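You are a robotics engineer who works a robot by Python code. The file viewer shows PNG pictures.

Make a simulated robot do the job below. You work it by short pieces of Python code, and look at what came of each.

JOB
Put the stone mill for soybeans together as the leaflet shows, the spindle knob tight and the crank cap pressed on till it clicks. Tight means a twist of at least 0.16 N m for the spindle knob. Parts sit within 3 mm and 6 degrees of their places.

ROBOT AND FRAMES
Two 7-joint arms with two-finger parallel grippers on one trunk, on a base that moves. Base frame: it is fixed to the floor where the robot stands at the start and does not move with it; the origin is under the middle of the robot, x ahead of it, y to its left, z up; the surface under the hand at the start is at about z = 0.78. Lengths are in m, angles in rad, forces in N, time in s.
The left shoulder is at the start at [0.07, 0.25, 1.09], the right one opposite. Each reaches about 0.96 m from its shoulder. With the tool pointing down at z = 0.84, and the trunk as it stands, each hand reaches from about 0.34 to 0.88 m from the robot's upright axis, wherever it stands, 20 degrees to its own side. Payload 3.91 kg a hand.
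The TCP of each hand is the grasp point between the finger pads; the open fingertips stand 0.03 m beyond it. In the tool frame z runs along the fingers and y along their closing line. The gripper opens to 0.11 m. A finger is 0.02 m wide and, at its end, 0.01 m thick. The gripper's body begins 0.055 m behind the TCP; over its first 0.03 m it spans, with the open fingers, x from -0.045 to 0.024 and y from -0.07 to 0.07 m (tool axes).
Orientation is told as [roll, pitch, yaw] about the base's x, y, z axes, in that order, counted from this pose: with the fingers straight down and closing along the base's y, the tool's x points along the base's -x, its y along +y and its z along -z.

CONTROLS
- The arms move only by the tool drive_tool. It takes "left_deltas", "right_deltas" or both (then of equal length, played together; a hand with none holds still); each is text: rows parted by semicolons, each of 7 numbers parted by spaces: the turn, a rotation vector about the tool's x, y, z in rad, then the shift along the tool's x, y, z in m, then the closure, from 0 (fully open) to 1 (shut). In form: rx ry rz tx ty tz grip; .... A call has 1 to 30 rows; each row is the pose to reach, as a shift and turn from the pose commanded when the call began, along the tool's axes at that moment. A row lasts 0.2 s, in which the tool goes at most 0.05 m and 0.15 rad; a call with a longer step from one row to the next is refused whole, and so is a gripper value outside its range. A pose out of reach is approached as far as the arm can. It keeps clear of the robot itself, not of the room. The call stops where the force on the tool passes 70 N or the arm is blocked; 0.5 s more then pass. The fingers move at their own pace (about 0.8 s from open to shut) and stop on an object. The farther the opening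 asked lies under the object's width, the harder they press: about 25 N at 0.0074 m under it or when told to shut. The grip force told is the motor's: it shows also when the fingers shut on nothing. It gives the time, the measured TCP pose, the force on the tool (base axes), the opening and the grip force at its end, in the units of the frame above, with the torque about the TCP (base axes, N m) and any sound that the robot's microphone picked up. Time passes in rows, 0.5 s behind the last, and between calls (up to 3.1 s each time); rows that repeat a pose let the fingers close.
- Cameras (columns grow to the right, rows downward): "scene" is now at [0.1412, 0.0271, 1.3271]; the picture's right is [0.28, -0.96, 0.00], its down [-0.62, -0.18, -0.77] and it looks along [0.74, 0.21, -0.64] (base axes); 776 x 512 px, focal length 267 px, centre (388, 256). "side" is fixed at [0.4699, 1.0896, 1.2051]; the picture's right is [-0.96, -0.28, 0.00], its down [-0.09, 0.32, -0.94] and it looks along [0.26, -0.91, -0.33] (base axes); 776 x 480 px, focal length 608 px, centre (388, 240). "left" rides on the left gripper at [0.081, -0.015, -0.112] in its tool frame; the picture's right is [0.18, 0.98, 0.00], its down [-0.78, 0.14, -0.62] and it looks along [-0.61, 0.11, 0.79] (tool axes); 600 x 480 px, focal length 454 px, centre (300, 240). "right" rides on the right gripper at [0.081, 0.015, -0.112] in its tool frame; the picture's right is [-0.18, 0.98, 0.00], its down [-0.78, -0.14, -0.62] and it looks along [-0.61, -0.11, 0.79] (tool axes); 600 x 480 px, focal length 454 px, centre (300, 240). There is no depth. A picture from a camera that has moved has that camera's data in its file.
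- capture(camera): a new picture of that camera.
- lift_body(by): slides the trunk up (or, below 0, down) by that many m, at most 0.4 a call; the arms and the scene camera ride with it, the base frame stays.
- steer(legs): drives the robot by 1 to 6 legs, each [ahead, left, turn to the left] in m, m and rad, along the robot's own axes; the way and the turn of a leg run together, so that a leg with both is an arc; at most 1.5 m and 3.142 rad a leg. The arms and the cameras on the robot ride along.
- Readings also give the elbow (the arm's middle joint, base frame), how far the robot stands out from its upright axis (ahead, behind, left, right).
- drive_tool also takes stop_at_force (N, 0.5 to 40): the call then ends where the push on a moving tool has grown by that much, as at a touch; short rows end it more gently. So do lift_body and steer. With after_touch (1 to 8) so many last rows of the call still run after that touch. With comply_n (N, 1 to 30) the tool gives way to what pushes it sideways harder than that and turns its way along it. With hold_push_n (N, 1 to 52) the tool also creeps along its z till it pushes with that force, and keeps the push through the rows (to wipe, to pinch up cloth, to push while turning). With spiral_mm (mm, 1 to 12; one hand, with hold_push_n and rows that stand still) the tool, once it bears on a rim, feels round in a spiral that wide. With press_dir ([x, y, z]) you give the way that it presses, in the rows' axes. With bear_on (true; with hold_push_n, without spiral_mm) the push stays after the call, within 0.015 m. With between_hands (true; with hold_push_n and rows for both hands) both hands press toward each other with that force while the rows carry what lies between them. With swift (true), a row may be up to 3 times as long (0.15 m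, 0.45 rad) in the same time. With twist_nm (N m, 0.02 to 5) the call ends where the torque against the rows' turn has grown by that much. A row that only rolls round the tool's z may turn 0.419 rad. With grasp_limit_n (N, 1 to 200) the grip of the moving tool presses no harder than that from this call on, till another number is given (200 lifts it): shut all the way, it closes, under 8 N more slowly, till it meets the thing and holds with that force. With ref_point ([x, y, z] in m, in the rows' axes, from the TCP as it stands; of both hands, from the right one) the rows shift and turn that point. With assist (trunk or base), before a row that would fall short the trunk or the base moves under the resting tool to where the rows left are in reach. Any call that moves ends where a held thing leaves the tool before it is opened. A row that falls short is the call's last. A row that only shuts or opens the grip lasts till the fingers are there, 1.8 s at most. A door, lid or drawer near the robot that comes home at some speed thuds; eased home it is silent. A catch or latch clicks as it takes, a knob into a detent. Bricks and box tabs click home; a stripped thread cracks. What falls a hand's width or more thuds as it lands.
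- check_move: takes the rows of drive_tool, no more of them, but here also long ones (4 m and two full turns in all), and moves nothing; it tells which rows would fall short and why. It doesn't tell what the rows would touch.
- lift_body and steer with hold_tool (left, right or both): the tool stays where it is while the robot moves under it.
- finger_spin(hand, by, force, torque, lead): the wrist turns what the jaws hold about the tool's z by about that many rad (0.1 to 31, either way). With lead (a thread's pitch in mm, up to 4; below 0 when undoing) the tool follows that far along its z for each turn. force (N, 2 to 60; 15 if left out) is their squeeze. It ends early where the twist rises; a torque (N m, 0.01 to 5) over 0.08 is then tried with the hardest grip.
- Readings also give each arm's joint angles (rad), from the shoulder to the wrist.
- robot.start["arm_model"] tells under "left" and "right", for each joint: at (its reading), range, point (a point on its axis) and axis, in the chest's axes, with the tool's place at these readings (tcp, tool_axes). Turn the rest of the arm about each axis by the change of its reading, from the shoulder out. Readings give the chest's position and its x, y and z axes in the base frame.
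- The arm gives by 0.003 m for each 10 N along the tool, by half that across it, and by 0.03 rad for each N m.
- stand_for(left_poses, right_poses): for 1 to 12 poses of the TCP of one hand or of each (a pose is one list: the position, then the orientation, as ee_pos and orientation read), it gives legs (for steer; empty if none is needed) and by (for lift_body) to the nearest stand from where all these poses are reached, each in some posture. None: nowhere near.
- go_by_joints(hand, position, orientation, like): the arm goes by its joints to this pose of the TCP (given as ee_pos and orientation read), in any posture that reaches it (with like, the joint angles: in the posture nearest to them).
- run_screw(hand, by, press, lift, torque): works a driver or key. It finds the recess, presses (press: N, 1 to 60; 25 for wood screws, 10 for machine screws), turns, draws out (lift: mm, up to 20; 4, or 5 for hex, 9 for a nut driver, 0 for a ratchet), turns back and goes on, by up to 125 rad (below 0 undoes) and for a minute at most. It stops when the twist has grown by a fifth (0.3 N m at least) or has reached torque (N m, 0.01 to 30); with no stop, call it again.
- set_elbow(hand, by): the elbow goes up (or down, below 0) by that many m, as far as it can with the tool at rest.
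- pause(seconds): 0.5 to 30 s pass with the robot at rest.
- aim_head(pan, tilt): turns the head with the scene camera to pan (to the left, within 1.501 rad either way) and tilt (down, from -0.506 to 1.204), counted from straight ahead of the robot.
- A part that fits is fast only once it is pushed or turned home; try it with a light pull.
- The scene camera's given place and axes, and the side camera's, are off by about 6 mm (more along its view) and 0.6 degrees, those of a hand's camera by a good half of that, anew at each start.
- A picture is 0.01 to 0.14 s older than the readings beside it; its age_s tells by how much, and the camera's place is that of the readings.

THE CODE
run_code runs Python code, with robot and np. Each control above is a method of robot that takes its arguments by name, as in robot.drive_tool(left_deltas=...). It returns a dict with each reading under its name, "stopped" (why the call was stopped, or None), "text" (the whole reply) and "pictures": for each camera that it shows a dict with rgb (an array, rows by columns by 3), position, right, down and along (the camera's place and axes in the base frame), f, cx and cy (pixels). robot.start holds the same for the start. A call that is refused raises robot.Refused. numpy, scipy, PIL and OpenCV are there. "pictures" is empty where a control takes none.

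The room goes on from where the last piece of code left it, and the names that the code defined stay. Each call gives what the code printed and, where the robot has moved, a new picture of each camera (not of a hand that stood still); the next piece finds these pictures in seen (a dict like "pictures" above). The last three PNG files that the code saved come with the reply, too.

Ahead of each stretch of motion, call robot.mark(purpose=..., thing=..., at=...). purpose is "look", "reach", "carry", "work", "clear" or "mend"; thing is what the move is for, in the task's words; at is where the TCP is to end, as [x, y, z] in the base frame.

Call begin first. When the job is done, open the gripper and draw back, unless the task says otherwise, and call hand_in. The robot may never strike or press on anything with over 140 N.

Request:
begin()

```text
The code runs in /workdir/runs/start0.
time: 0.0
left_ee_pos: [0.5265, 0.4854, 1.121]
left_orientation: [-0.001, 0.002, 0.001]
left_force: [-0.2, 0.5, 0.4]
left_torque: [-0.01, 0.01, 0.01]
left_grip_width: 0.1101
left_finger_force: 0.1
left_joint angles: [1.953, 1.213, -1.471, 1.637, 1.745, -2.012, 0.469]
left_elbow: [0.2158, 0.6166, 1.149]
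right_ee_pos: [0.5768, -0.0375, 1.1298]
right_orientation: [-0.001, 0.002, -0.001]
right_force: [-0.5, -0.2, 0.1]
right_torque: [0.0, 0.02, -0.01]
right_grip_width: 0.1102
right_finger_force: 0.1
right_joint angles: [1.737, 0.302, -1.185, 1.499, -1.433, 2.011, -1.883]
right_elbow: [0.4526, -0.352, 1.1634]
trunk travel left (down, up): [-0.525, 0.415]
robot x, y, heading: [0.0007, 0.0006, 0.001]
stands out: [0.627, 0.29, 0.69, 0.43]
chest position: [0.0038, 0.0014, 1.0893]
chest axes: [[1.0, 0.0, -0.0039], [0.0, 1.0, -0.0015], [0.0039, 0.0015, 1.0]]
head pan, tilt: [0.283, 0.695]
at 0 s; pictures: scene, right, left, side
```

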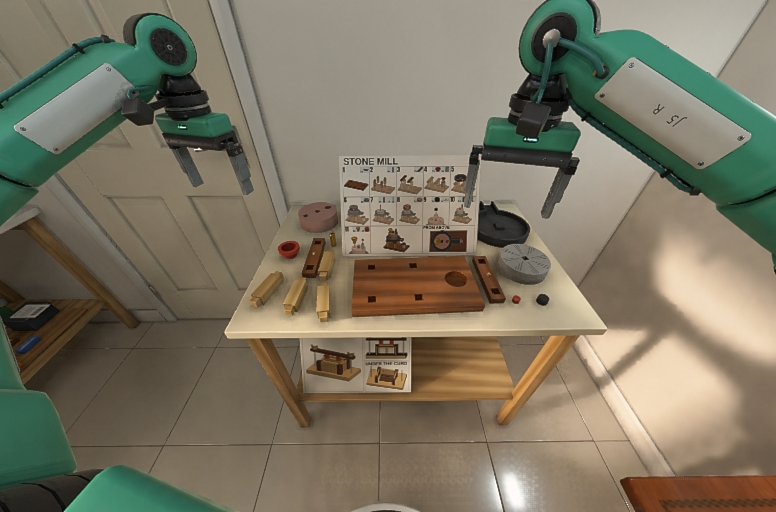

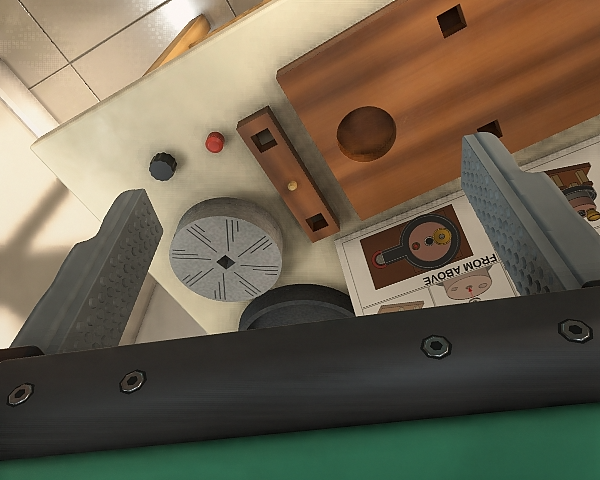

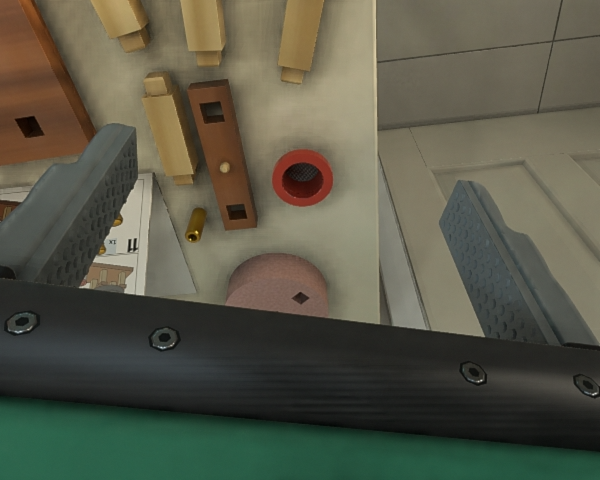

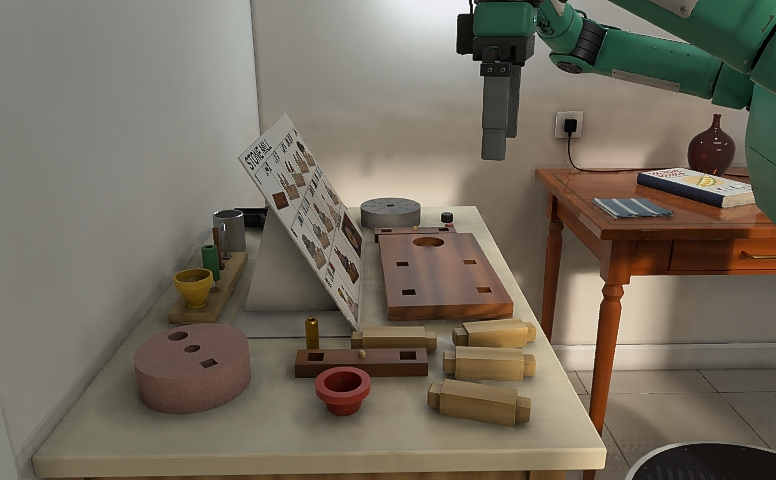

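```python
import numpy as np, cv2
from PIL import Image
print(robot.start.keys())
P=robot.start['pictures']
for k,v in P.items():
    print(k,{a:(b if a!='rgb' else b.shape) for a,b in v.items()})
def crop(p,box,s,name):
    im=Image.fromarray(p['rgb'] if isinstance(p,dict) else p).crop(box)
    im=im.resize((int(im.width*s),int(im.height*s)),Image.LANCZOS); im.save(name)
crop(P['scene'],(330,145,490,265),7,'a.png')
crop(P['scene'],(230,190,620,340),3.5,'b.png')
crop(P['side'],(120,100,560,440),3,'c.png')
print(robot.start['arm_model'])
```

```text
dict_keys(['stopped', 'text', 'time', 'left_ee_pos', 'left_orientation', 'left_force', 'left_torque', 'left_grip_width', 'left_finger_force', 'left_joint angles', 'left_elbow', 'right_ee_pos', 'right_orientation', 'right_force', 'right_torque', 'right_grip_width', 'right_finger_force', 'right_joint angles', 'right_elbow', 'trunk travel left (down, up)', 'robot x, y, heading', 'stands out', 'chest position', 'chest axes', 'head pan, tilt', 'pictures', 'arm_model'])
scene {'position': array([0.1412, 0.0271, 1.3271]), 'right': array([ 2.794e-01, -9.602e-01,  4.000e-04]), 'down': array([-0.6171, -0.1799, -0.7661]), 'along': array([ 0.7357,  0.2138, -0.6427]), 'f': 266.7, 'cx': 388.0, 'cy': 256.0, 'age_s': 0.039, 'rgb': (512, 776, 3)}
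right {'position': array([ 0.495 , -0.0238,  1.2427]), 'right': array([ 0.1778,  0.9841, -0.0014]), 'down': array([ 0.7765, -0.1394,  0.6145]), 'along': array([ 0.6045, -0.1103, -0.7889]), 'f': 453.7, 'cx': 300.0, 'cy': 240.0, 'age_s': 0.039, 'rgb': (480, 600, 3)}
left {'position': array([0.4458, 0.4707, 1.2315]), 'right': array([-0.1775,  0.9841, -0.0012]), 'down': array([0.7765, 0.1408, 0.6142]), 'along': array([ 0.6046,  0.1081, -0.7892]), 'f': 453.7, 'cx': 300.0, 'cy': 240.0, 'age_s': 0.051, 'rgb': (480, 600, 3)}
side {'position': array([0.4699, 1.0896, 1.2051]), 'right': array([-0.9611, -0.2762,  0.    ]), 'down': array([-0.0913,  0.3177, -0.9438]), 'along': array([ 0.2607, -0.9071, -0.3306]), 'f': 607.8, 'cx': 388.0, 'cy': 240.0, 'age_s': 0.023, 'rgb': (480, 776, 3)}
{'left': {'at': [1.95285, 1.2137, -1.47149, 1.63729, 1.74603, -2.01306, 0.46967], 'range': [[-1.15192, 2.96706], [-0.40143, 2.56563], [-2.56563, 2.56563], [0.03491, 2.51327], [-2.86234, 2.86234], [-2.00713, 2.00713], [-3.00197, 3.00197]], 'point': [[0.0658, 0.1727, 0.0009], [0.0658, 0.2483, 0.001], [0.1047, 0.3607, 0.0169], [0.2119, 0.616, 0.063], [0.3145, 0.5857, 0.1175], [0.5166, 0.4826, 0.2263], [0.5169, 0.4827, 0.1713]], 'axis': [[0.0, -1.0, -0.0015], [-0.3764, -0.0014, 0.9265], [-0.3239, -0.9367, -0.133], [0.4607, -0.0333, -0.8869], [-0.803, 0.41, -0.4325], [-0.4526, -0.8917, -0.0049], [-0.0067, -0.0021, 1.0]], 'slides': [False, False, False, False, False, False, False], 'tcp': [0.5178, 0.483, 0.0363], 'tool_axes': [[-1.0, 0.0, -0.0067], [0.0, 1.0, 0.0021], [0.0067, 0.0021, -1.0]]}, 'right': {'at': [1.73678, 0.30107, -1.18438, 1.49837, -1.43239, 2.01114, -1.88251], 'range': [[-1.15192, 2.96706], [-0.40143, 2.56563], [-2.56563, 2.56563], [0.03491, 2.51327], [-2.86234, 2.86234], [-2.00713, 2.00713],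 [-3.00197, 3.00197]], 'point': [[0.0658, -0.1761, 0.0003], [0.0658, -0.2517, 0.0002], [0.1787, -0.2873, 0.0195], [0.4464, -0.3527, 0.073], [0.4974, -0.2581, 0.1265], [0.5665, -0.0417, 0.2346], [0.5669, -0.0416, 0.1796]], 'axis': [[0.0, -1.0, -0.0015], [0.169, 0.0015, -0.9856], [0.9413, -0.2968, 0.161], [-0.2667, -0.3613, 0.8935], [0.2746, 0.8601, 0.4298], [-0.9518, 0.3067, -0.0057], [0.0067, 0.002, -1.0]], 'slides': [False, False, False, False, False, False, False], 'tcp': [0.5678, -0.0413, 0.0446], 'tool_axes': [[-1.0, 0.0001, -0.0067], [0.0, 1.0, 0.002], [0.0067, 0.002, -1.0]]}}
at 0 s; pictures: a.png, b.png, c.png
```

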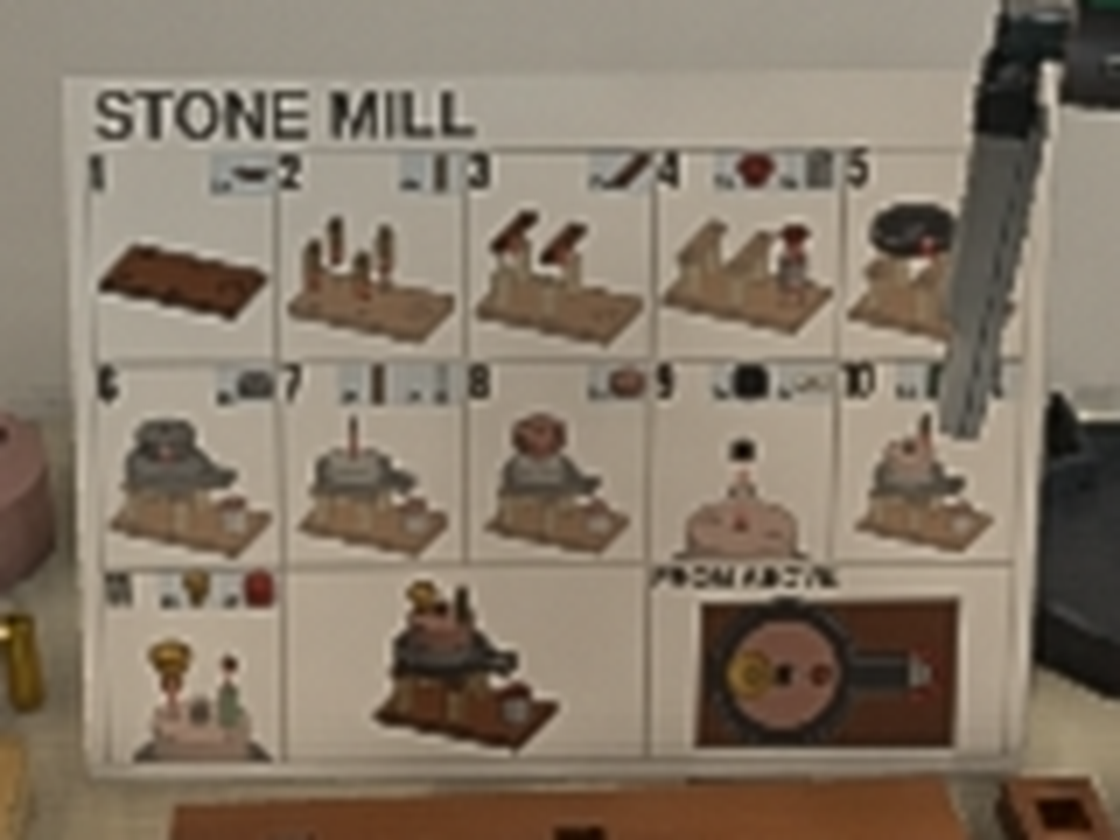

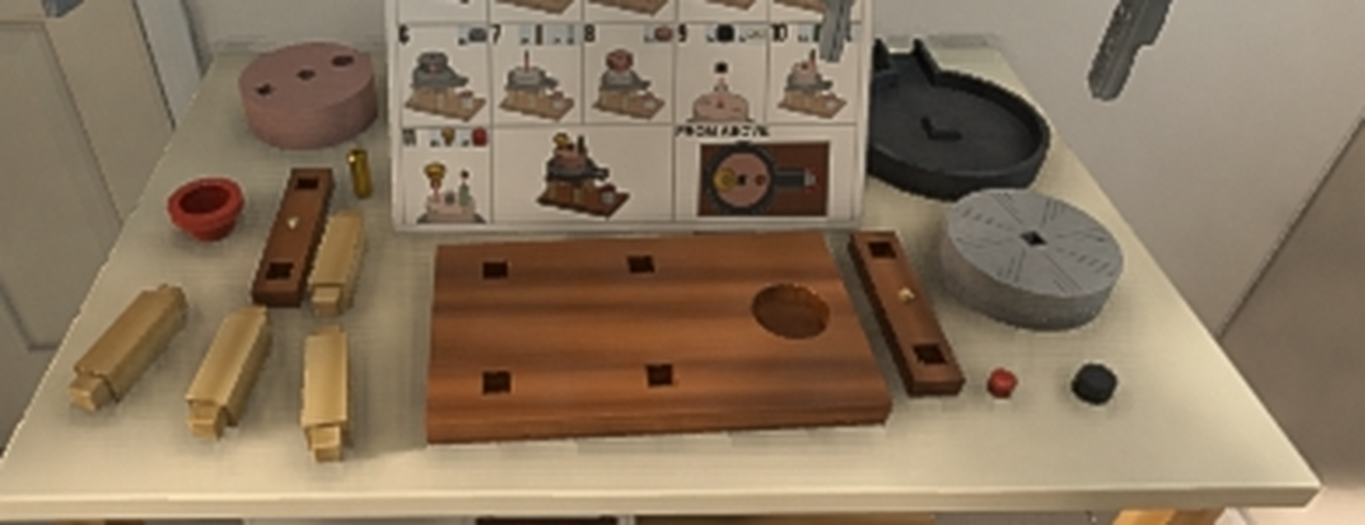

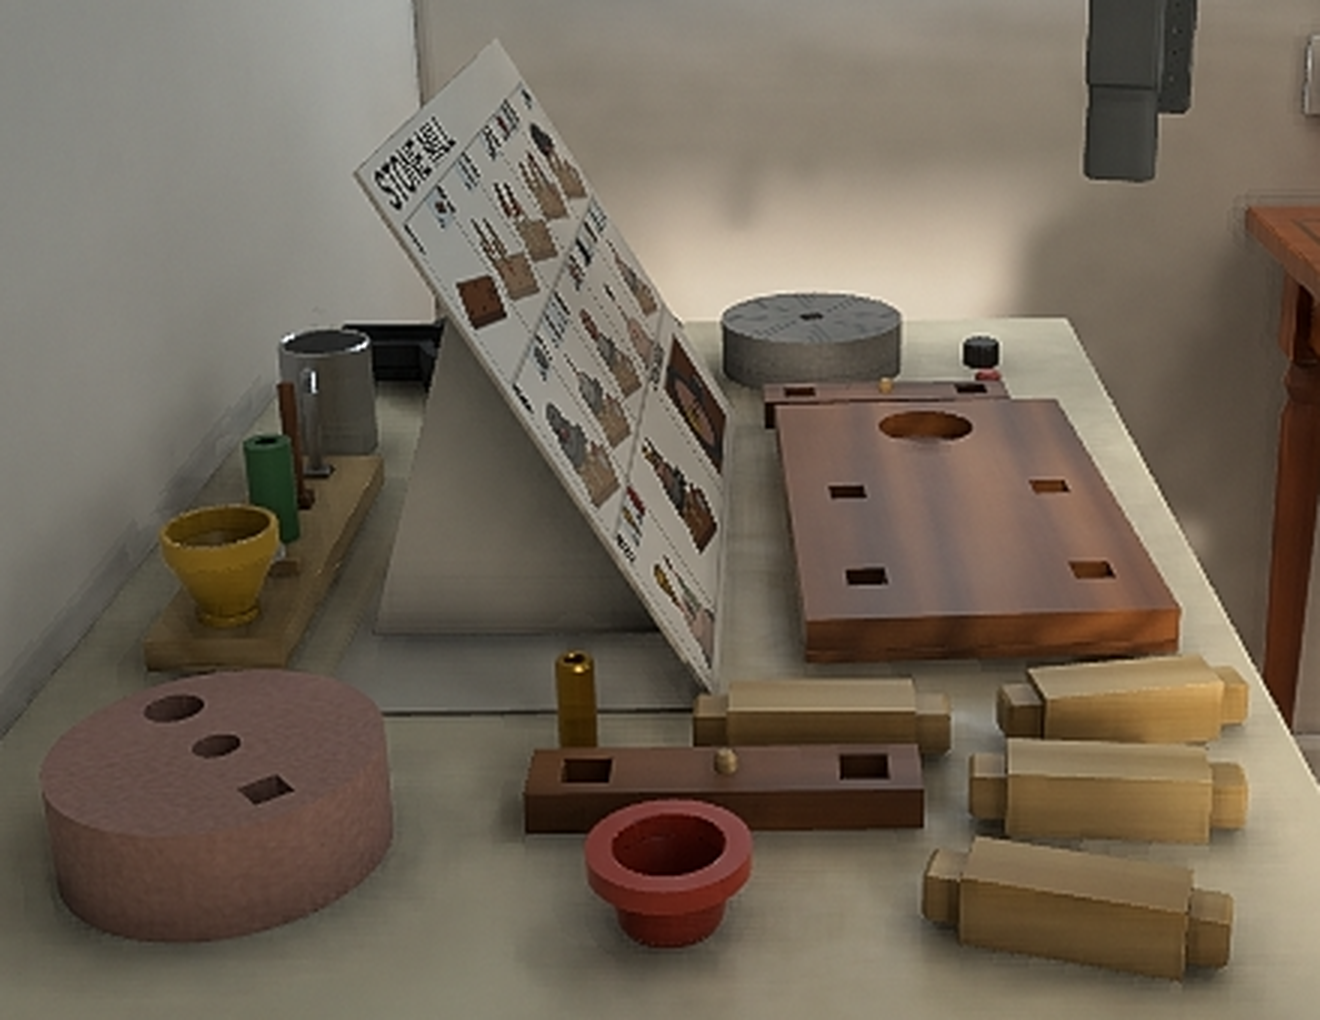

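```python
import time
from scipy.spatial.transform import Rotation as Rot
def ray(p,u,v):
    d=np.array(p['along'])+np.array(p['right'])*(u-p['cx'])/p['f']+np.array(p['down'])*(v-p['cy'])/p['f']
    return d/np.linalg.norm(d)
def bp(p,u,v,z):
    d=ray(p,u,v); o=np.array(p['position']); return o+d*(z-o[2])/d[2]
def proj(p,X):
    X=np.asarray(X,float)-np.array(p['position'])
    z=X@np.array(p['along'])
    return np.stack([p['cx']+p['f']*(X@np.array(p['right']))/z,p['cy']+p['f']*(X@np.array(p['down']))/z],-1)
def tri(obs):
    A=np.zeros((3,3));b=np.zeros(3)
    for p,u,v in obs:
        d=ray(p,u,v);M=np.eye(3)-np.outer(d,d);A+=M;b+=M@np.array(p['position'])
    X=np.linalg.solve(A,b)
    return X,[np.round(proj(p,X)-[u,v],1) for p,u,v in obs]
np.set_printoptions(precision=4,suppress=True,linewidth=160)
def avg(cam,n=6):
    ims=[];p=None
    for i in range(n):
        r=robot.capture(camera=cam); p=r['pictures'][cam]; ims.append(p['rgb'].astype(float))
    q=dict(p); q['rgb']=np.clip(np.mean(ims,0),0,255).astype(np.uint8); return q
S0={c:avg(c,4) for c in ['scene','side','left','right']}
print(robot.capture(camera='side')['text'])
def gcrop(p,box,s,name,step=10,gam=1.0):
    from PIL import ImageDraw
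    a=p['rgb'] if isinstance(p,dict) else p
    if gam!=1: a=(255*(a/255.)**gam).astype(np.uint8)
    im=Image.fromarray(a).crop(box)
    im=im.resize((int(im.width*s),int(im.height*s)),Image.BICUBIC)
    d=ImageDraw.Draw(im)
    for x in range((box[0]//step+1)*step,box[2],step):
        X=(x-box[0]+0.5)*s; d.line([X,0,X,6],fill=(0,255,255)); d.text((X-8,7),str(x),fill=(0,255,255))
    for y in range((box[1]//step+1)*step,box[3],step):
        Y=(y-box[1]+0.5)*s; d.line([0,Y,6,Y],fill=(0,255,255)); d.text((8,Y-5),str(y),fill=(0,255,255))
    im.save(name); return im
gcrop(S0['side'],(150,190,290,340),8,'a.png',gam=0.7)
gcrop(S0['left'],(0,0,400,330),3.2,'b.png',20,0.8)
gcrop(S0['right'],(120,0,600,340),2.8,'c.png',20,0.8)
```

```text
taken
at 0 s; pictures: a.png, b.png, c.png
```

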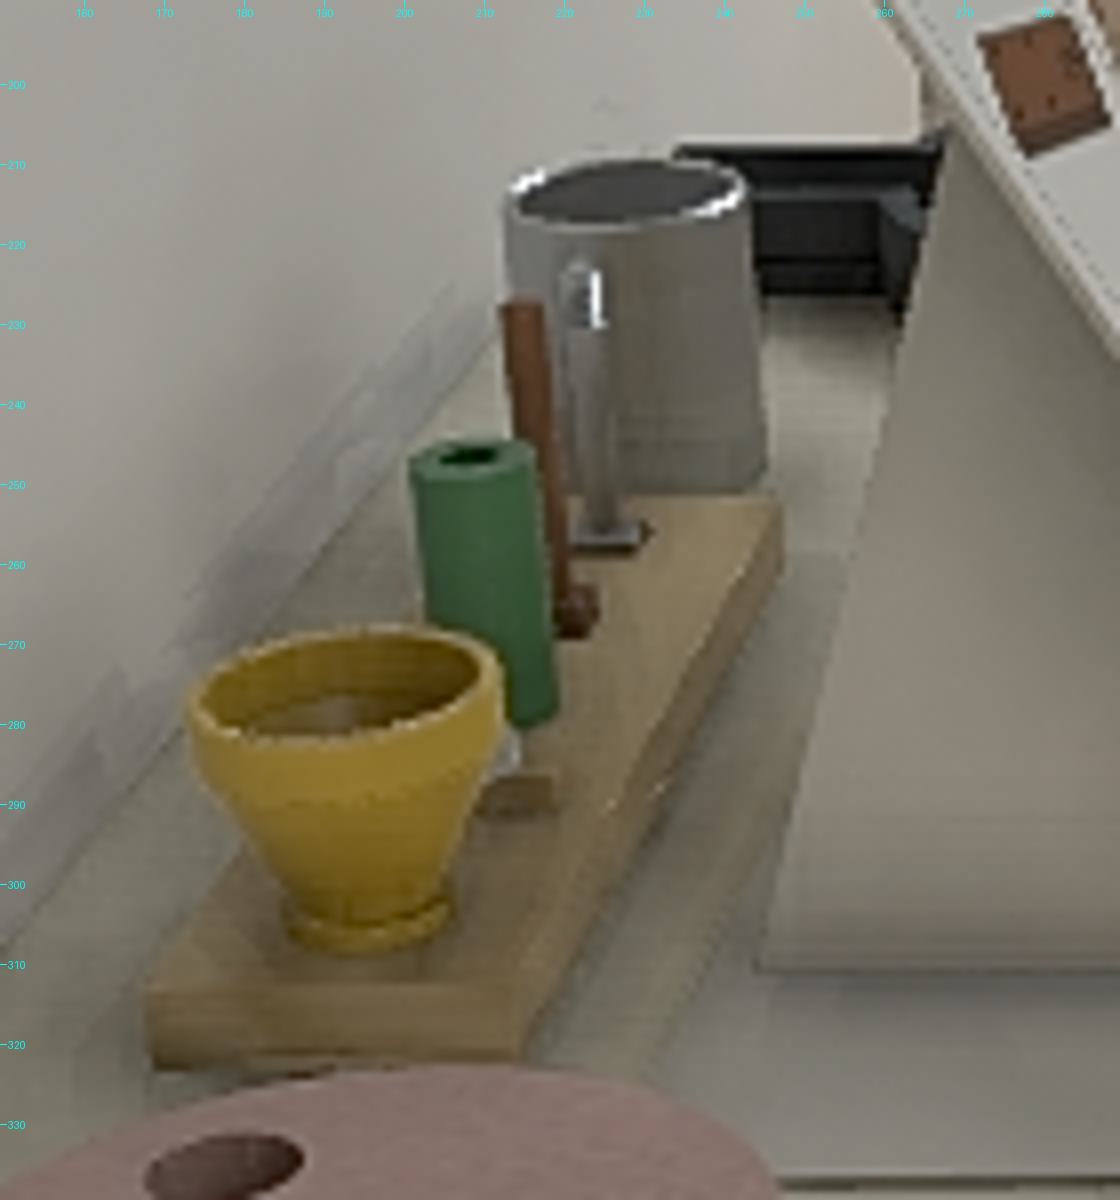

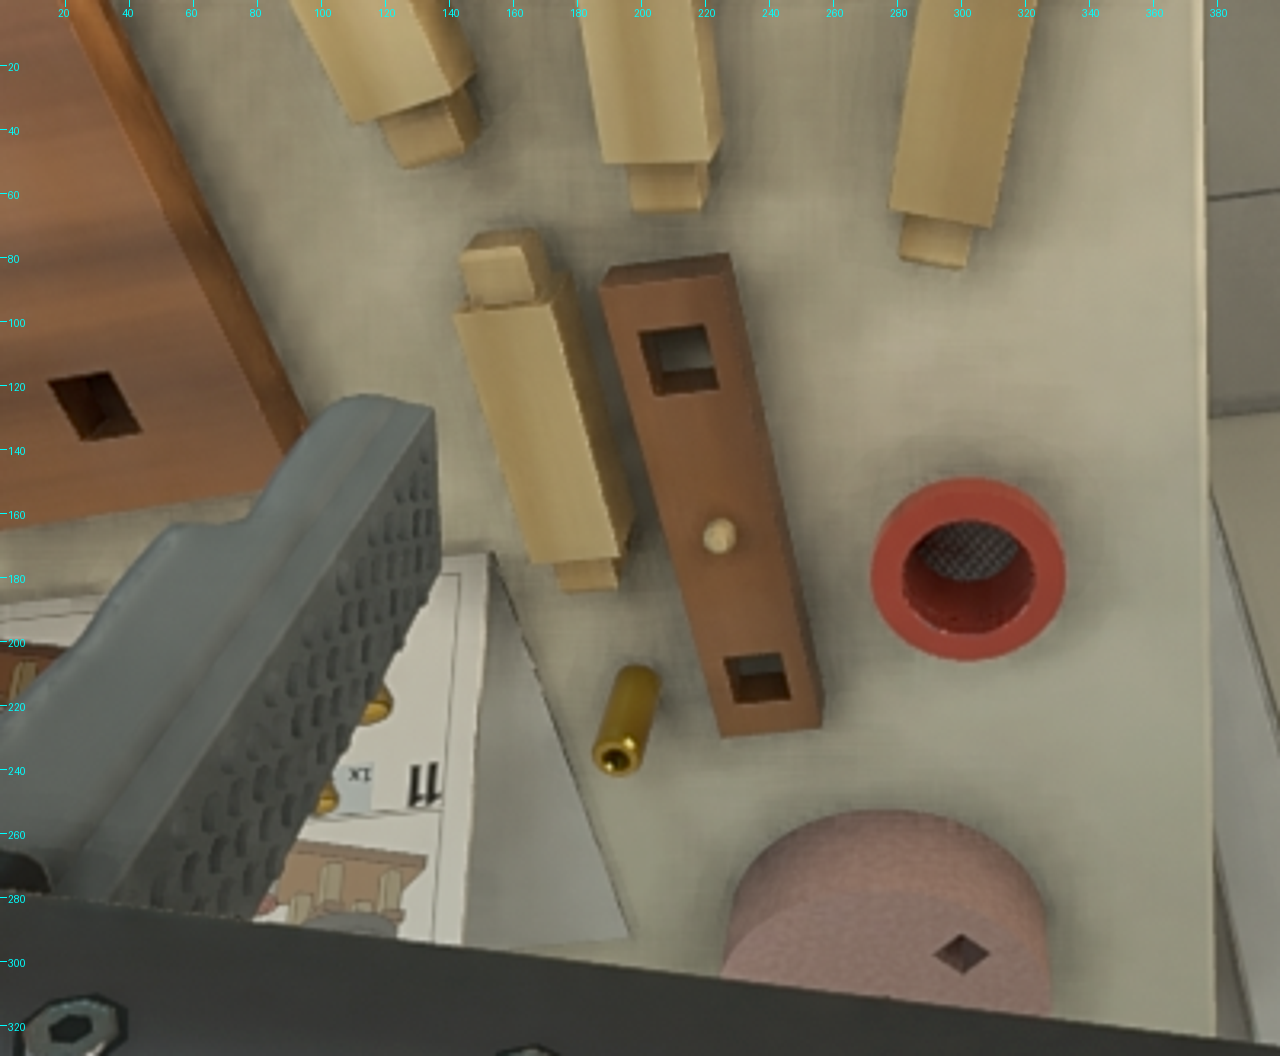

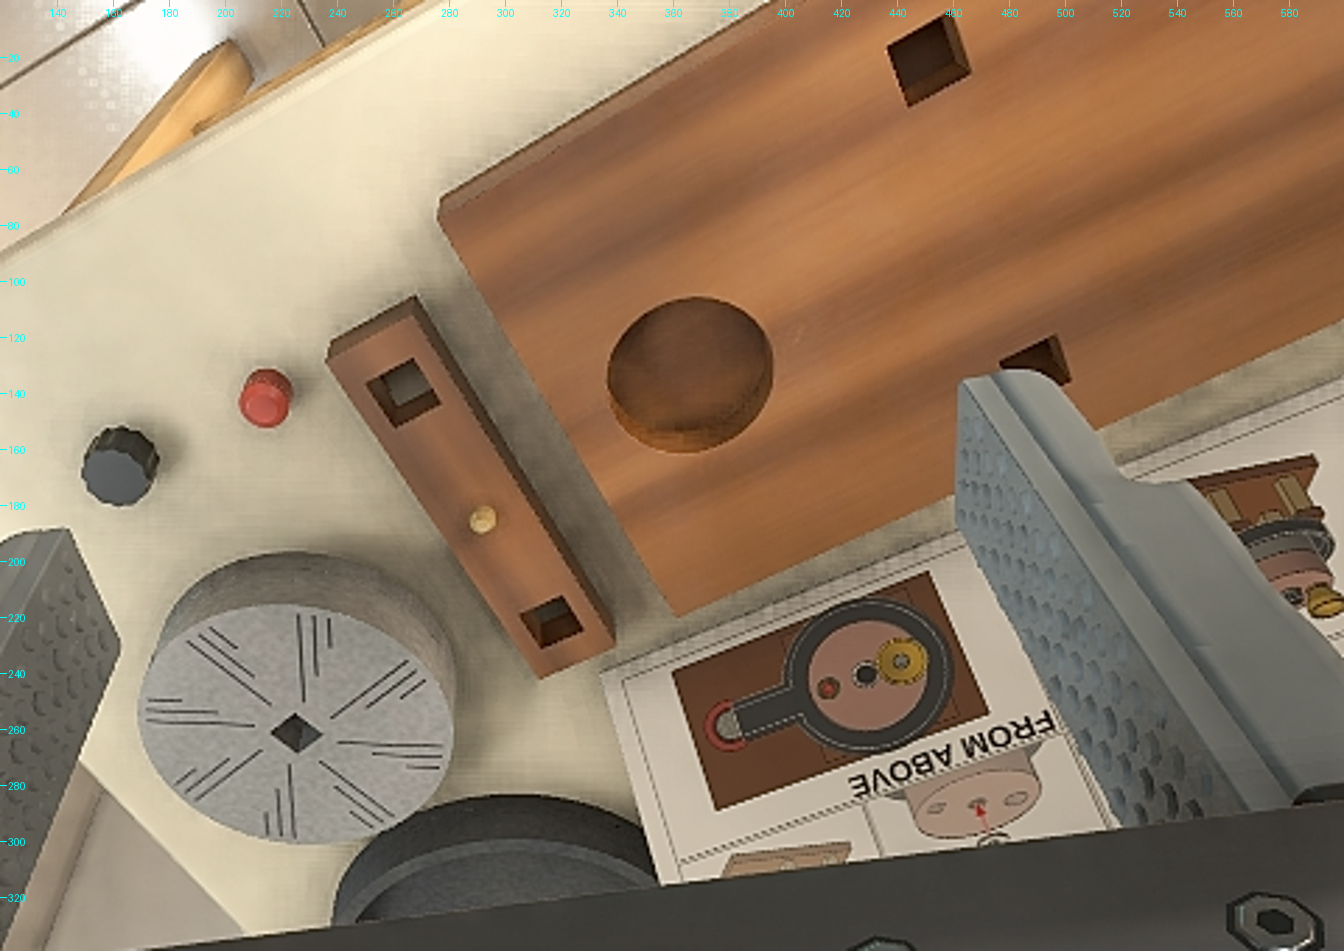

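```python
gcrop(S0['scene'],(220,190,420,345),6.5,'a.png',10,0.8)
gcrop(S0['scene'],(410,150,620,345),6,'b.png',10,0.7)
gcrop(S0['side'],(280,190,560,440),4.6,'c.png',10,0.8)
```

```text
at 0 s; pictures: a.png, b.png, c.png
```

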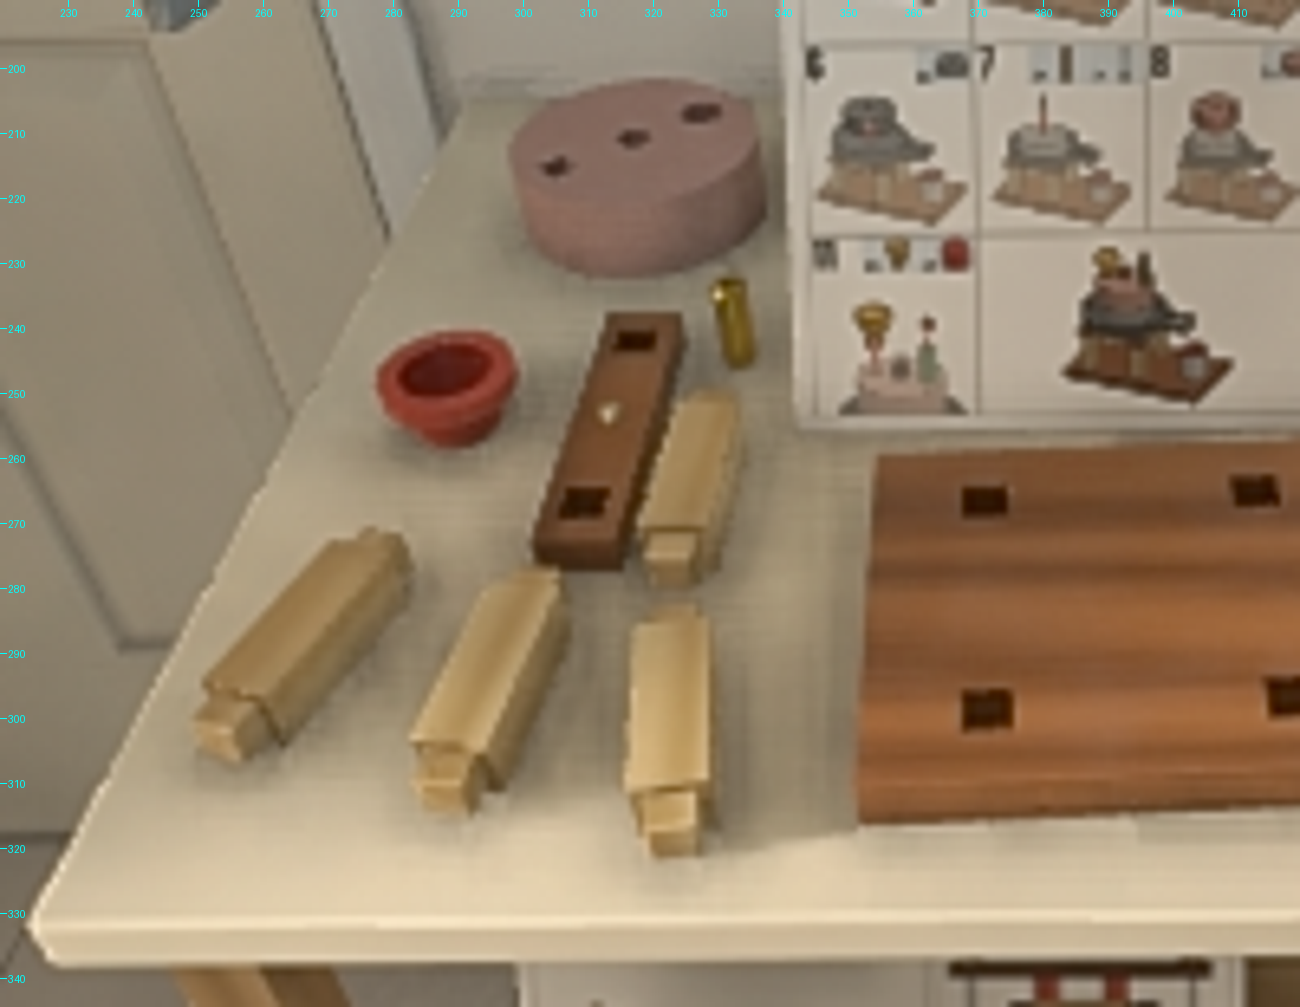

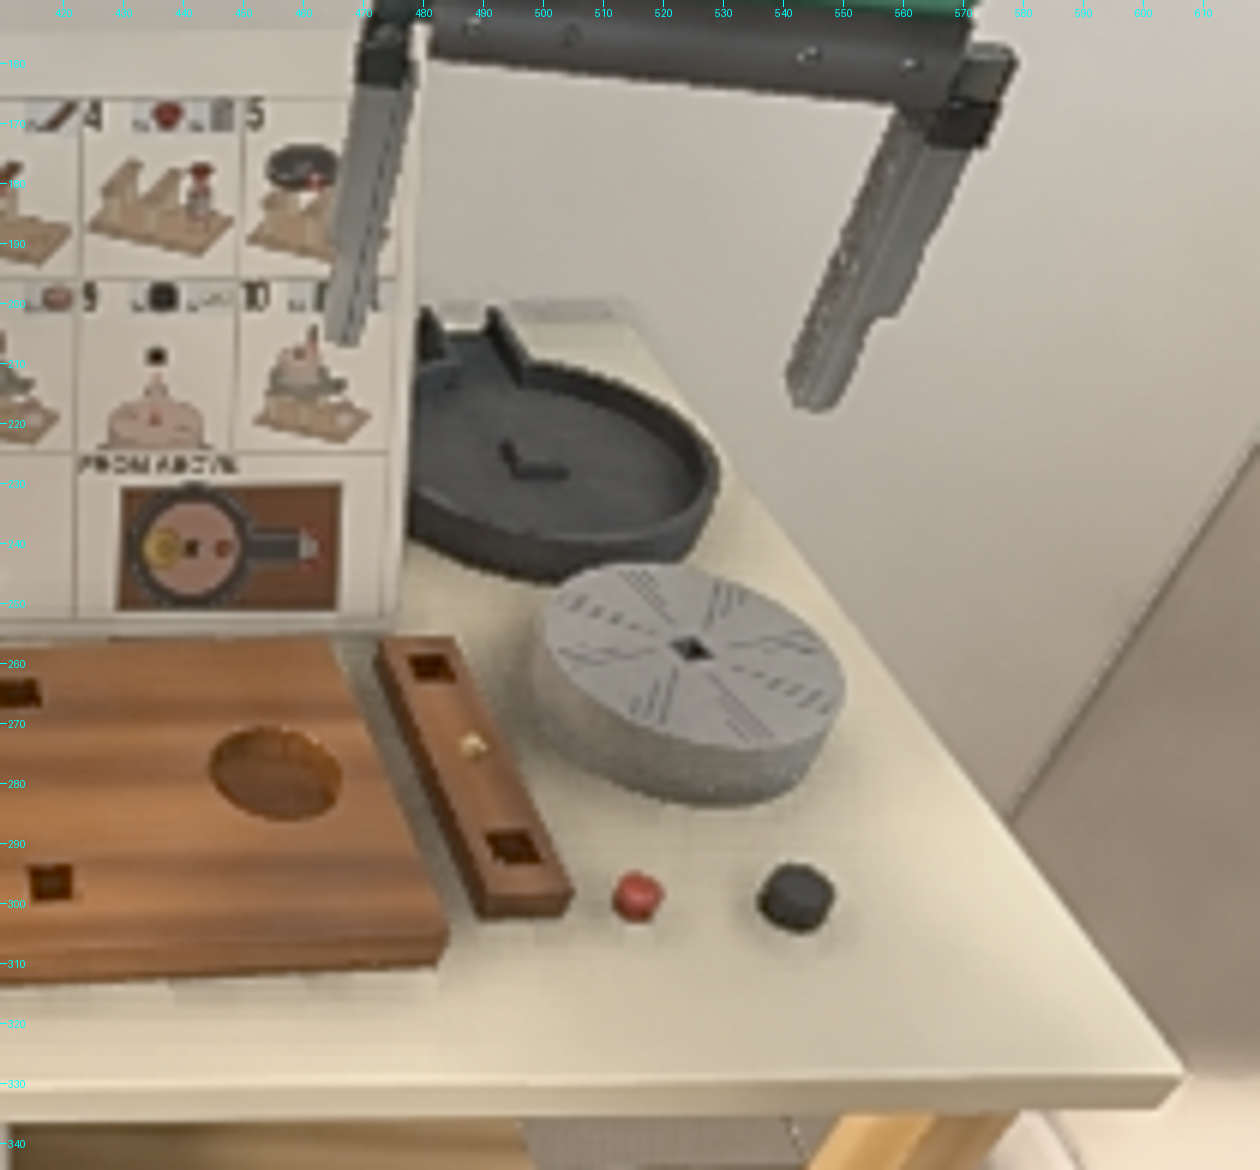

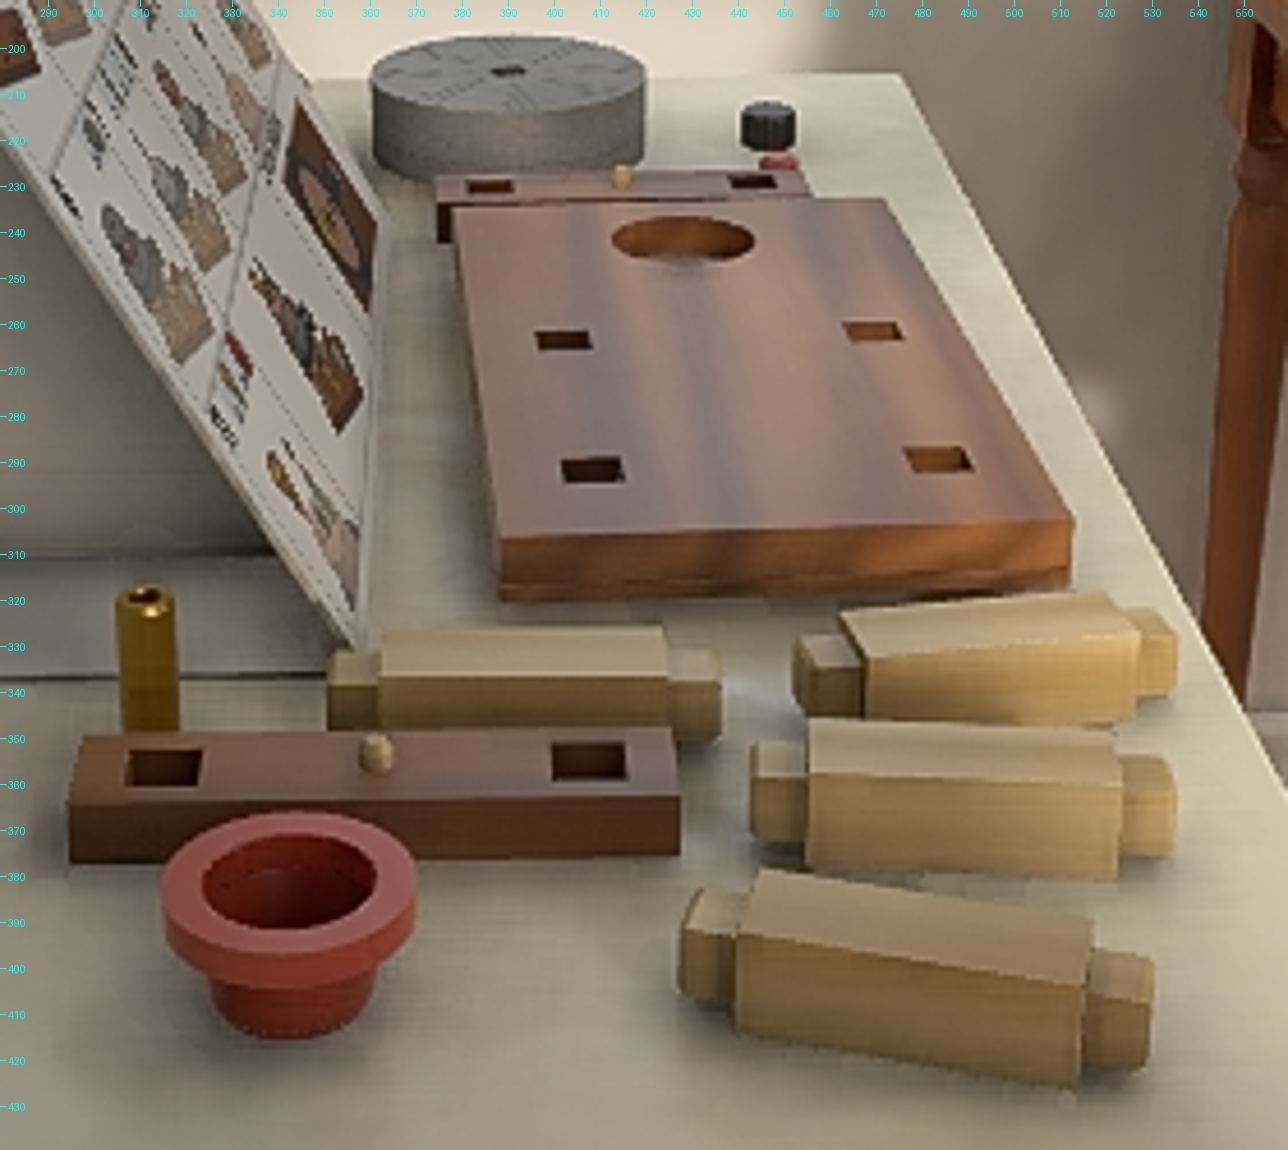

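```python
sc,sd,L0,R0=S0['scene'],S0['side'],S0['left'],S0['right']
def g(x,y,box,s): return (box[0]+x/s-0.5, box[1]+y/s-0.5)
A=lambda x,y:g(x,y,(220,190),6.5); B=lambda x,y:g(x,y,(410,150),6); C=lambda x,y:g(x,y,(280,190),4.6)
Lc=lambda x,y:g(x,y,(0,0),3.2); Rc=lambda x,y:g(x,y,(120,0),2.8)
pts={
'holeFL':[(sc,*A(985,501)),(sd,*C(593,470)),(L0,*Lc(95,405))],
'holeNL':[(sc,*A(987,709)),(sd,*C(938,459))],
'holeFR':[(sc,*A(1255,491)),(sd,*C(564,340))],
'holeNR':[(sc,*B(50,884)),(sd,*C(873,331)),(R0,*Rc(929,60))],
'cuphole':[(sc,*B(276,773)),(sd,*C(683,240)),(R0,*Rc(690,374))],
'bdNR':[(sc,*B(450,930)),(sd,*C(884,199)),(R0,*Rc(437,218))],
'bdFR':[(sc,*B(328,638)),(sd,*C(453,209)),(R0,*Rc(679,618))],
'bdFL':[(sc,*A(877,456)),(sd,*C(500,539))],
'bdNL':[(sc,*A(858,785)),(sd,*C(1075,517))],
'beamL_hF':[(sc,*A(633,340)),(sd,*C(165,768)),(L0,*Lc(757,678))],
'beamL_hN':[(sc,*A(584,501)),(sd,*C(589,761)),(L0,*Lc(679,360))],
'beamR_hF':[(sc,*B(431,667)),(sd,*C(490,186)),(R0,*Rc(551,621))],
'beamR_hN':[(sc,*B(512,847)),(sd,*C(753,181)),(R0,*Rc(403,392))],
'bed':[(sc,*B(690,649)),(sd,*C(508,71)),(R0,*Rc(296,733))],
'bush':[(sc,*A(729,287)),(sd,*C(145,596)),(L0,*Lc(616,758))],
'strainer':[(sc,*A(446,372)),(sd,*C(289,881)),(L0,*Lc(968,577))],
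'runner_sq':[(sc,*A(555,166)),(sd,120+265/3-.5,100+789/3-.5),(L0,*Lc(962,954))],
'runner_c':[(sc,*A(633,138)),(sd,120+216/3-.5,100+746/3-.5)],
'runner_feed':[(sc,*A(701,112)),(sd,120+174/3-.5,100+708/3-.5)],
'knob':[(sc,*B(798,885)),(sd,*C(768,110)),(R0,*Rc(118,477))],
'cap':[(sc,*B(638,890)),(sd,*C(778,158)),(R0,*Rc(264,406))],
'tabNR':[(sc,*B(1190,1072)),(sd,*C(900,73))],
'tabNL':[(sc,*A(30,918)),(sd,606,449)],
'leafTL':[(sc,330+62/7-.5,145+76/7-.5),(sd,120+355/3-.5,100+175/3-.5)],
'leafTR':[(sc,330+1060/7-.5,145+68/7-.5),(sd,120+497/3-.5,100+38/3-.5)],
'leafBL':[(sc,*A(797,428)),(sd,*C(362,652)),(L0,*Lc(490,554))],
'leafBR':[(sc,*B(397,625)),(sd,*C(386,222)),(R0,*Rc(600,675))],
}
X0={}
for k,o in pts.items():
    X,e=tri(o); X0[k]=X; print(k,X,[list(x) for x in e])
```

```text
holeFL [0.6799 0.2358 0.8069] [[np.float64(-0.3), np.float64(-0.8)], [np.float64(1.1), np.float64(2.3)], [np.float64(-2.9), np.float64(1.2)]]
holeNL [0.5663 0.1934 0.8081] [[np.float64(0.6), np.float64(-1.4)], [np.float64(1.7), np.float64(1.6)]]
holeFR [0.7207 0.1197 0.8079] [[np.float64(0.3), np.float64(-1.0)], [np.float64(1.0), np.float64(1.4)]]
holeNR [0.6069 0.0849 0.8103] [[np.float64(-0.9), np.float64(-2.7)], [np.float64(1.0), np.float64(1.6)], [np.float64(-5.6), np.float64(-2.7)]]
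cuphole [0.7003 0.0003 0.8101] [[np.float64(-1.8), np.float64(-2.1)], [np.float64(1.0), np.float64(1.3)], [np.float64(-6.3), np.float64(-0.7)]]
bdNR [ 0.628  -0.0784  0.8092] [[np.float64(-1.9), np.float64(-2.5)], [np.float64(0.5), np.float64(1.4)], [np.float64(-6.8), np.float64(-2.0)]]
bdFR [ 0.8072 -0.015   0.8094] [[np.float64(-2.0), np.float64(-2.1)], [np.float64(0.5), np.float64(1.0)], [np.float64(-6.5), np.float64(-1.7)]]
bdFL [0.6968 0.2925 0.8064] [[np.float64(0.3), np.float64(-0.9)], [np.float64(1.2), np.float64(1.4)]]
bdNL [0.5167 0.2276 0.8083] [[np.float64(0.6), np.float64(-1.3)], [np.float64(1.7), np.float64(1.4)]]
beamL_hF [0.7507 0.4487 0.7997] [[np.float64(-0.2), np.float64(-0.4)], [np.float64(1.1), np.float64(1.8)], [np.float64(-1.4), np.float64(1.2)]]
beamL_hN [0.636  0.4132 0.7998] [[np.float64(-0.3), np.float64(-0.7)], [np.float64(1.4), np.float64(2.2)], [np.float64(-2.4), np.float64(1.2)]]
beamR_hF [ 0.8054 -0.0675  0.8029] [[np.float64(-1.8), np.float64(-1.8)], [np.float64(0.6), np.float64(1.1)], [np.float64(-5.6), np.float64(-0.7)]]
beamR_hN [ 0.6913 -0.1055  0.8027] [[np.float64(-1.9), np.float64(-2.5)], [np.float64(0.7), np.float64(1.6)], [np.float64(-6.3), np.float64(-1.4)]]
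bed [ 0.8308 -0.1851  0.8222] [[np.float64(-2.1), np.float64(-1.9)], [np.float64(0.4), np.float64(1.3)], [np.float64(-6.1), np.float64(-0.9)]]
bush [0.7745 0.4033 0.8268] [[np.float64(-0.3), np.float64(-0.8)], [np.float64(1.1), np.float64(2.7)], [np.float64(-2.3), np.float64(1.1)]]
strainer [0.6887 0.5139 0.8126] [[np.float64(-0.3), np.float64(-0.7)], [np.float64(1.7), np.float64(2.6)], [np.float64(-2.1), np.float64(1.3)]]
runner_sq [0.8479 0.5418 0.8281] [[np.float64(-0.2), np.float64(-0.1)], [np.float64(1.2), np.float64(1.8)], [np.float64(-0.9), np.float64(1.8)]]
runner_c [0.8885 0.5149 0.8279] [[np.float64(0.1), np.float64(-0.3)], [np.float64(0.4), np.float64(0.6)]]
runner_feed [0.925  0.4909 0.8281] [[np.float64(0.0), np.float64(-0.2)], [np.float64(0.3), np.float64(0.4)]]
knob [ 0.7076 -0.226   0.799 ] [[np.float64(-2.1), np.float64(-2.8)], [np.float64(0.5), np.float64(1.9)], [np.float64(-7.1), np.float64(-1.7)]]
cap [ 0.6897 -0.1605  0.7956] [[np.float64(-1.8), np.float64(-3.1)], [np.float64(0.8), np.float64(2.1)], [np.float64(-6.6), np.float64(-2.2)]]
tabNR [ 0.6618 -0.3791  0.7802] [[np.float64(0.6), np.float64(-1.8)], [np.float64(1.1), np.float64(1.5)]]
tabNL [0.3931 0.508  0.7795] [[np.float64(0.7), np.float64(-0.7)], [np.float64(1.9), np.float64(1.0)]]
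leafTL [0.8724 0.3944 1.045 ] [[np.float64(0.0), np.float64(-0.0)], [np.float64(0.0), np.float64(0.1)]]
leafTR [ 0.9967 -0.0146  1.0473] [[np.float64(0.0), np.float64(-0.2)], [np.float64(0.1), np.float64(0.3)]]
leafBL [0.7249 0.3497 0.7873] [[np.float64(-0.5), np.float64(-0.8)], [np.float64(1.6), np.float64(3.2)], [np.float64(-3.2), np.float64(1.8)]]
leafBR [ 0.8506 -0.0517  0.7881] [[np.float64(-2.0), np.float64(-1.0)], [np.float64(0.4), np.float64(0.4)], [np.float64(-5.1), np.float64(-0.0)]]
at 0 s; pictures: none, as the robot has not moved
```

```python
TH=np.radians(16.85)
U=np.array([np.cos(TH),np.sin(TH),0]);V=np.array([-np.sin(TH),np.cos(TH),0]);Z=np.array([0,0,1.])
RT=np.stack([U,V,Z],1)
def T(X): return np.asarray(X)@RT
def W(u,v=None,z=None):
    if v is None: return RT@np.asarray(u,float)
    return RT@np.array([u,v,z],float)
for k,X in X0.items(): print(k,T(X))
D=lambda x,y:g(x,y,(150,190),8)
for k,(x,y,z) in {'rack_bl':(152,1066,.78),'rack_br':(520,1058,.78),'rack_tl':(148,985,.795),'rack_tr':(515,980,.795),'rack_far_r':(780,497,.795),'hopper':(368,925,.797),'sleeve':(500,712,.795),'pin':(572,625,.795),'spindle':(605,540,.795),'mug':(650,475,.78),'washerblock':(520,810,.795),'stand':(757,968,.78)}.items():
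    print(k,T(bp(sd,*D(x,y),z)))
print('table far left',T(bp(sd,33,459,.78)),T(bp(sc,290.5,204,.78)),T(bp(sc,515,202,.78)))
print('basin',T(bp(sc,*B(535,455),.795)), 'spout',T(bp(sc,*B(460,312),.81)))
print('side cam',T(sd['position']))
print('floor/wall',[T(bp(sc,u,v,0)) for u,v in [(150,320),(230,320),(580,330),(600,360),(660,450)]])
print('other table',[T(bp(sc,u,v,0.75)) for u,v in [(622,478),(775,478)]],[T(bp(sd,u,v,0.75)) for u,v in [(535,170),(610,232),(775,232)]])
print('left bench',[T(bp(sc,u,v,0)) for u,v in [(135,325),(30,395)]])
print('table legs',[T(bp(sc,u,v,0)) for u,v in [(305,425),(503,423)]])
gcrop(sc,(0,0,776,512),1.8,'a.png',50,0.7)
```

```text
holeFL [0.7191 0.0286 0.8069]
holeNL [0.5981 0.0209 0.8081]
holeFR [ 0.7245 -0.0943  0.8079]
holeNR [ 0.6055 -0.0947  0.8103]
cuphole [ 0.6703 -0.2027  0.8101]
bdNR [ 0.5783 -0.2571  0.8092]
bdFR [ 0.7682 -0.2483  0.8094]
bdFL [0.7517 0.078  0.8064]
bdNL [0.5604 0.0681 0.8083]
beamL_hF [0.8485 0.2118 0.7997]
beamL_hN [0.7285 0.2111 0.7998]
beamR_hF [ 0.7512 -0.2981  0.8029]
beamR_hN [ 0.631  -0.3013  0.8027]
bed [ 0.7415 -0.418   0.8222]
bush [0.8582 0.1615 0.8268]
strainer [0.8081 0.2922 0.8126]
runner_sq [0.9685 0.2727 0.8281]
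runner_c [0.9996 0.2352 0.8279]
runner_feed [1.0276 0.2017 0.8281]
knob [ 0.6117 -0.4214  0.799 ]
cap [ 0.6135 -0.3536  0.7956]
tabNR [ 0.5235 -0.5547  0.7802]
tabNL [0.5234 0.3723 0.7795]
leafTL [0.9492 0.1246 1.045 ]
leafTR [ 0.9497 -0.3029  1.0473]
leafBL [0.7951 0.1246 0.7873]
leafBR [ 0.7991 -0.296   0.7881]
rack_bl [1.0881 0.0697 0.78  ]
rack_br [1.0189 0.0673 0.78  ]
rack_tl [1.0884 0.0655 0.795 ]
rack_tr [1.0192 0.0643 0.795 ]
rack_far_r [ 1.0227 -0.1999  0.795 ]
hopper [1.0527 0.0437 0.797 ]
sleeve [ 1.0559 -0.0671  0.795 ]
pin [ 1.0527 -0.1174  0.795 ]
spindle [ 1.0581 -0.1713  0.795 ]
mug [ 1.0684 -0.2569  0.78  ]
washerblock [ 1.0384 -0.0151  0.795 ]
stand [0.9818 0.0288 0.78  ]
table far left [1.1283 0.3786 0.78  ] [1.1357 0.3793 0.78  ] [ 1.1432 -0.5607  0.78  ]
basin [ 0.9448 -0.4222  0.795 ] spout [ 1.0936 -0.4173  0.81  ]
side cam [0.7656 0.9066 1.2051]
floor/wall [array([1.1406, 1.4059, 0.    ]), array([1.1355, 0.9246, 0.    ]), array([ 1.0431, -1.1429,  0.    ]), array([ 0.8576, -1.1444,  0.    ]), array([ 0.461 , -1.1474,  0.    ])]
other table [array([ 0.2428, -0.4119,  0.75  ]), array([ 0.24  , -0.6707,  0.75  ])] [array([ 0.2409, -1.0999,  0.75  ]), array([ 0.2239, -0.442 ,  0.75  ]), array([-0.1644, -0.4365,  0.75  ])]
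left bench [array([1.1055, 1.4705, 0.    ]), array([0.7104, 1.6872, 0.    ])]
table legs [array([0.569 , 0.3459, 0.    ]), array([ 0.5674, -0.5301,  0.    ])]
at 0 s; pictures: a.png
```

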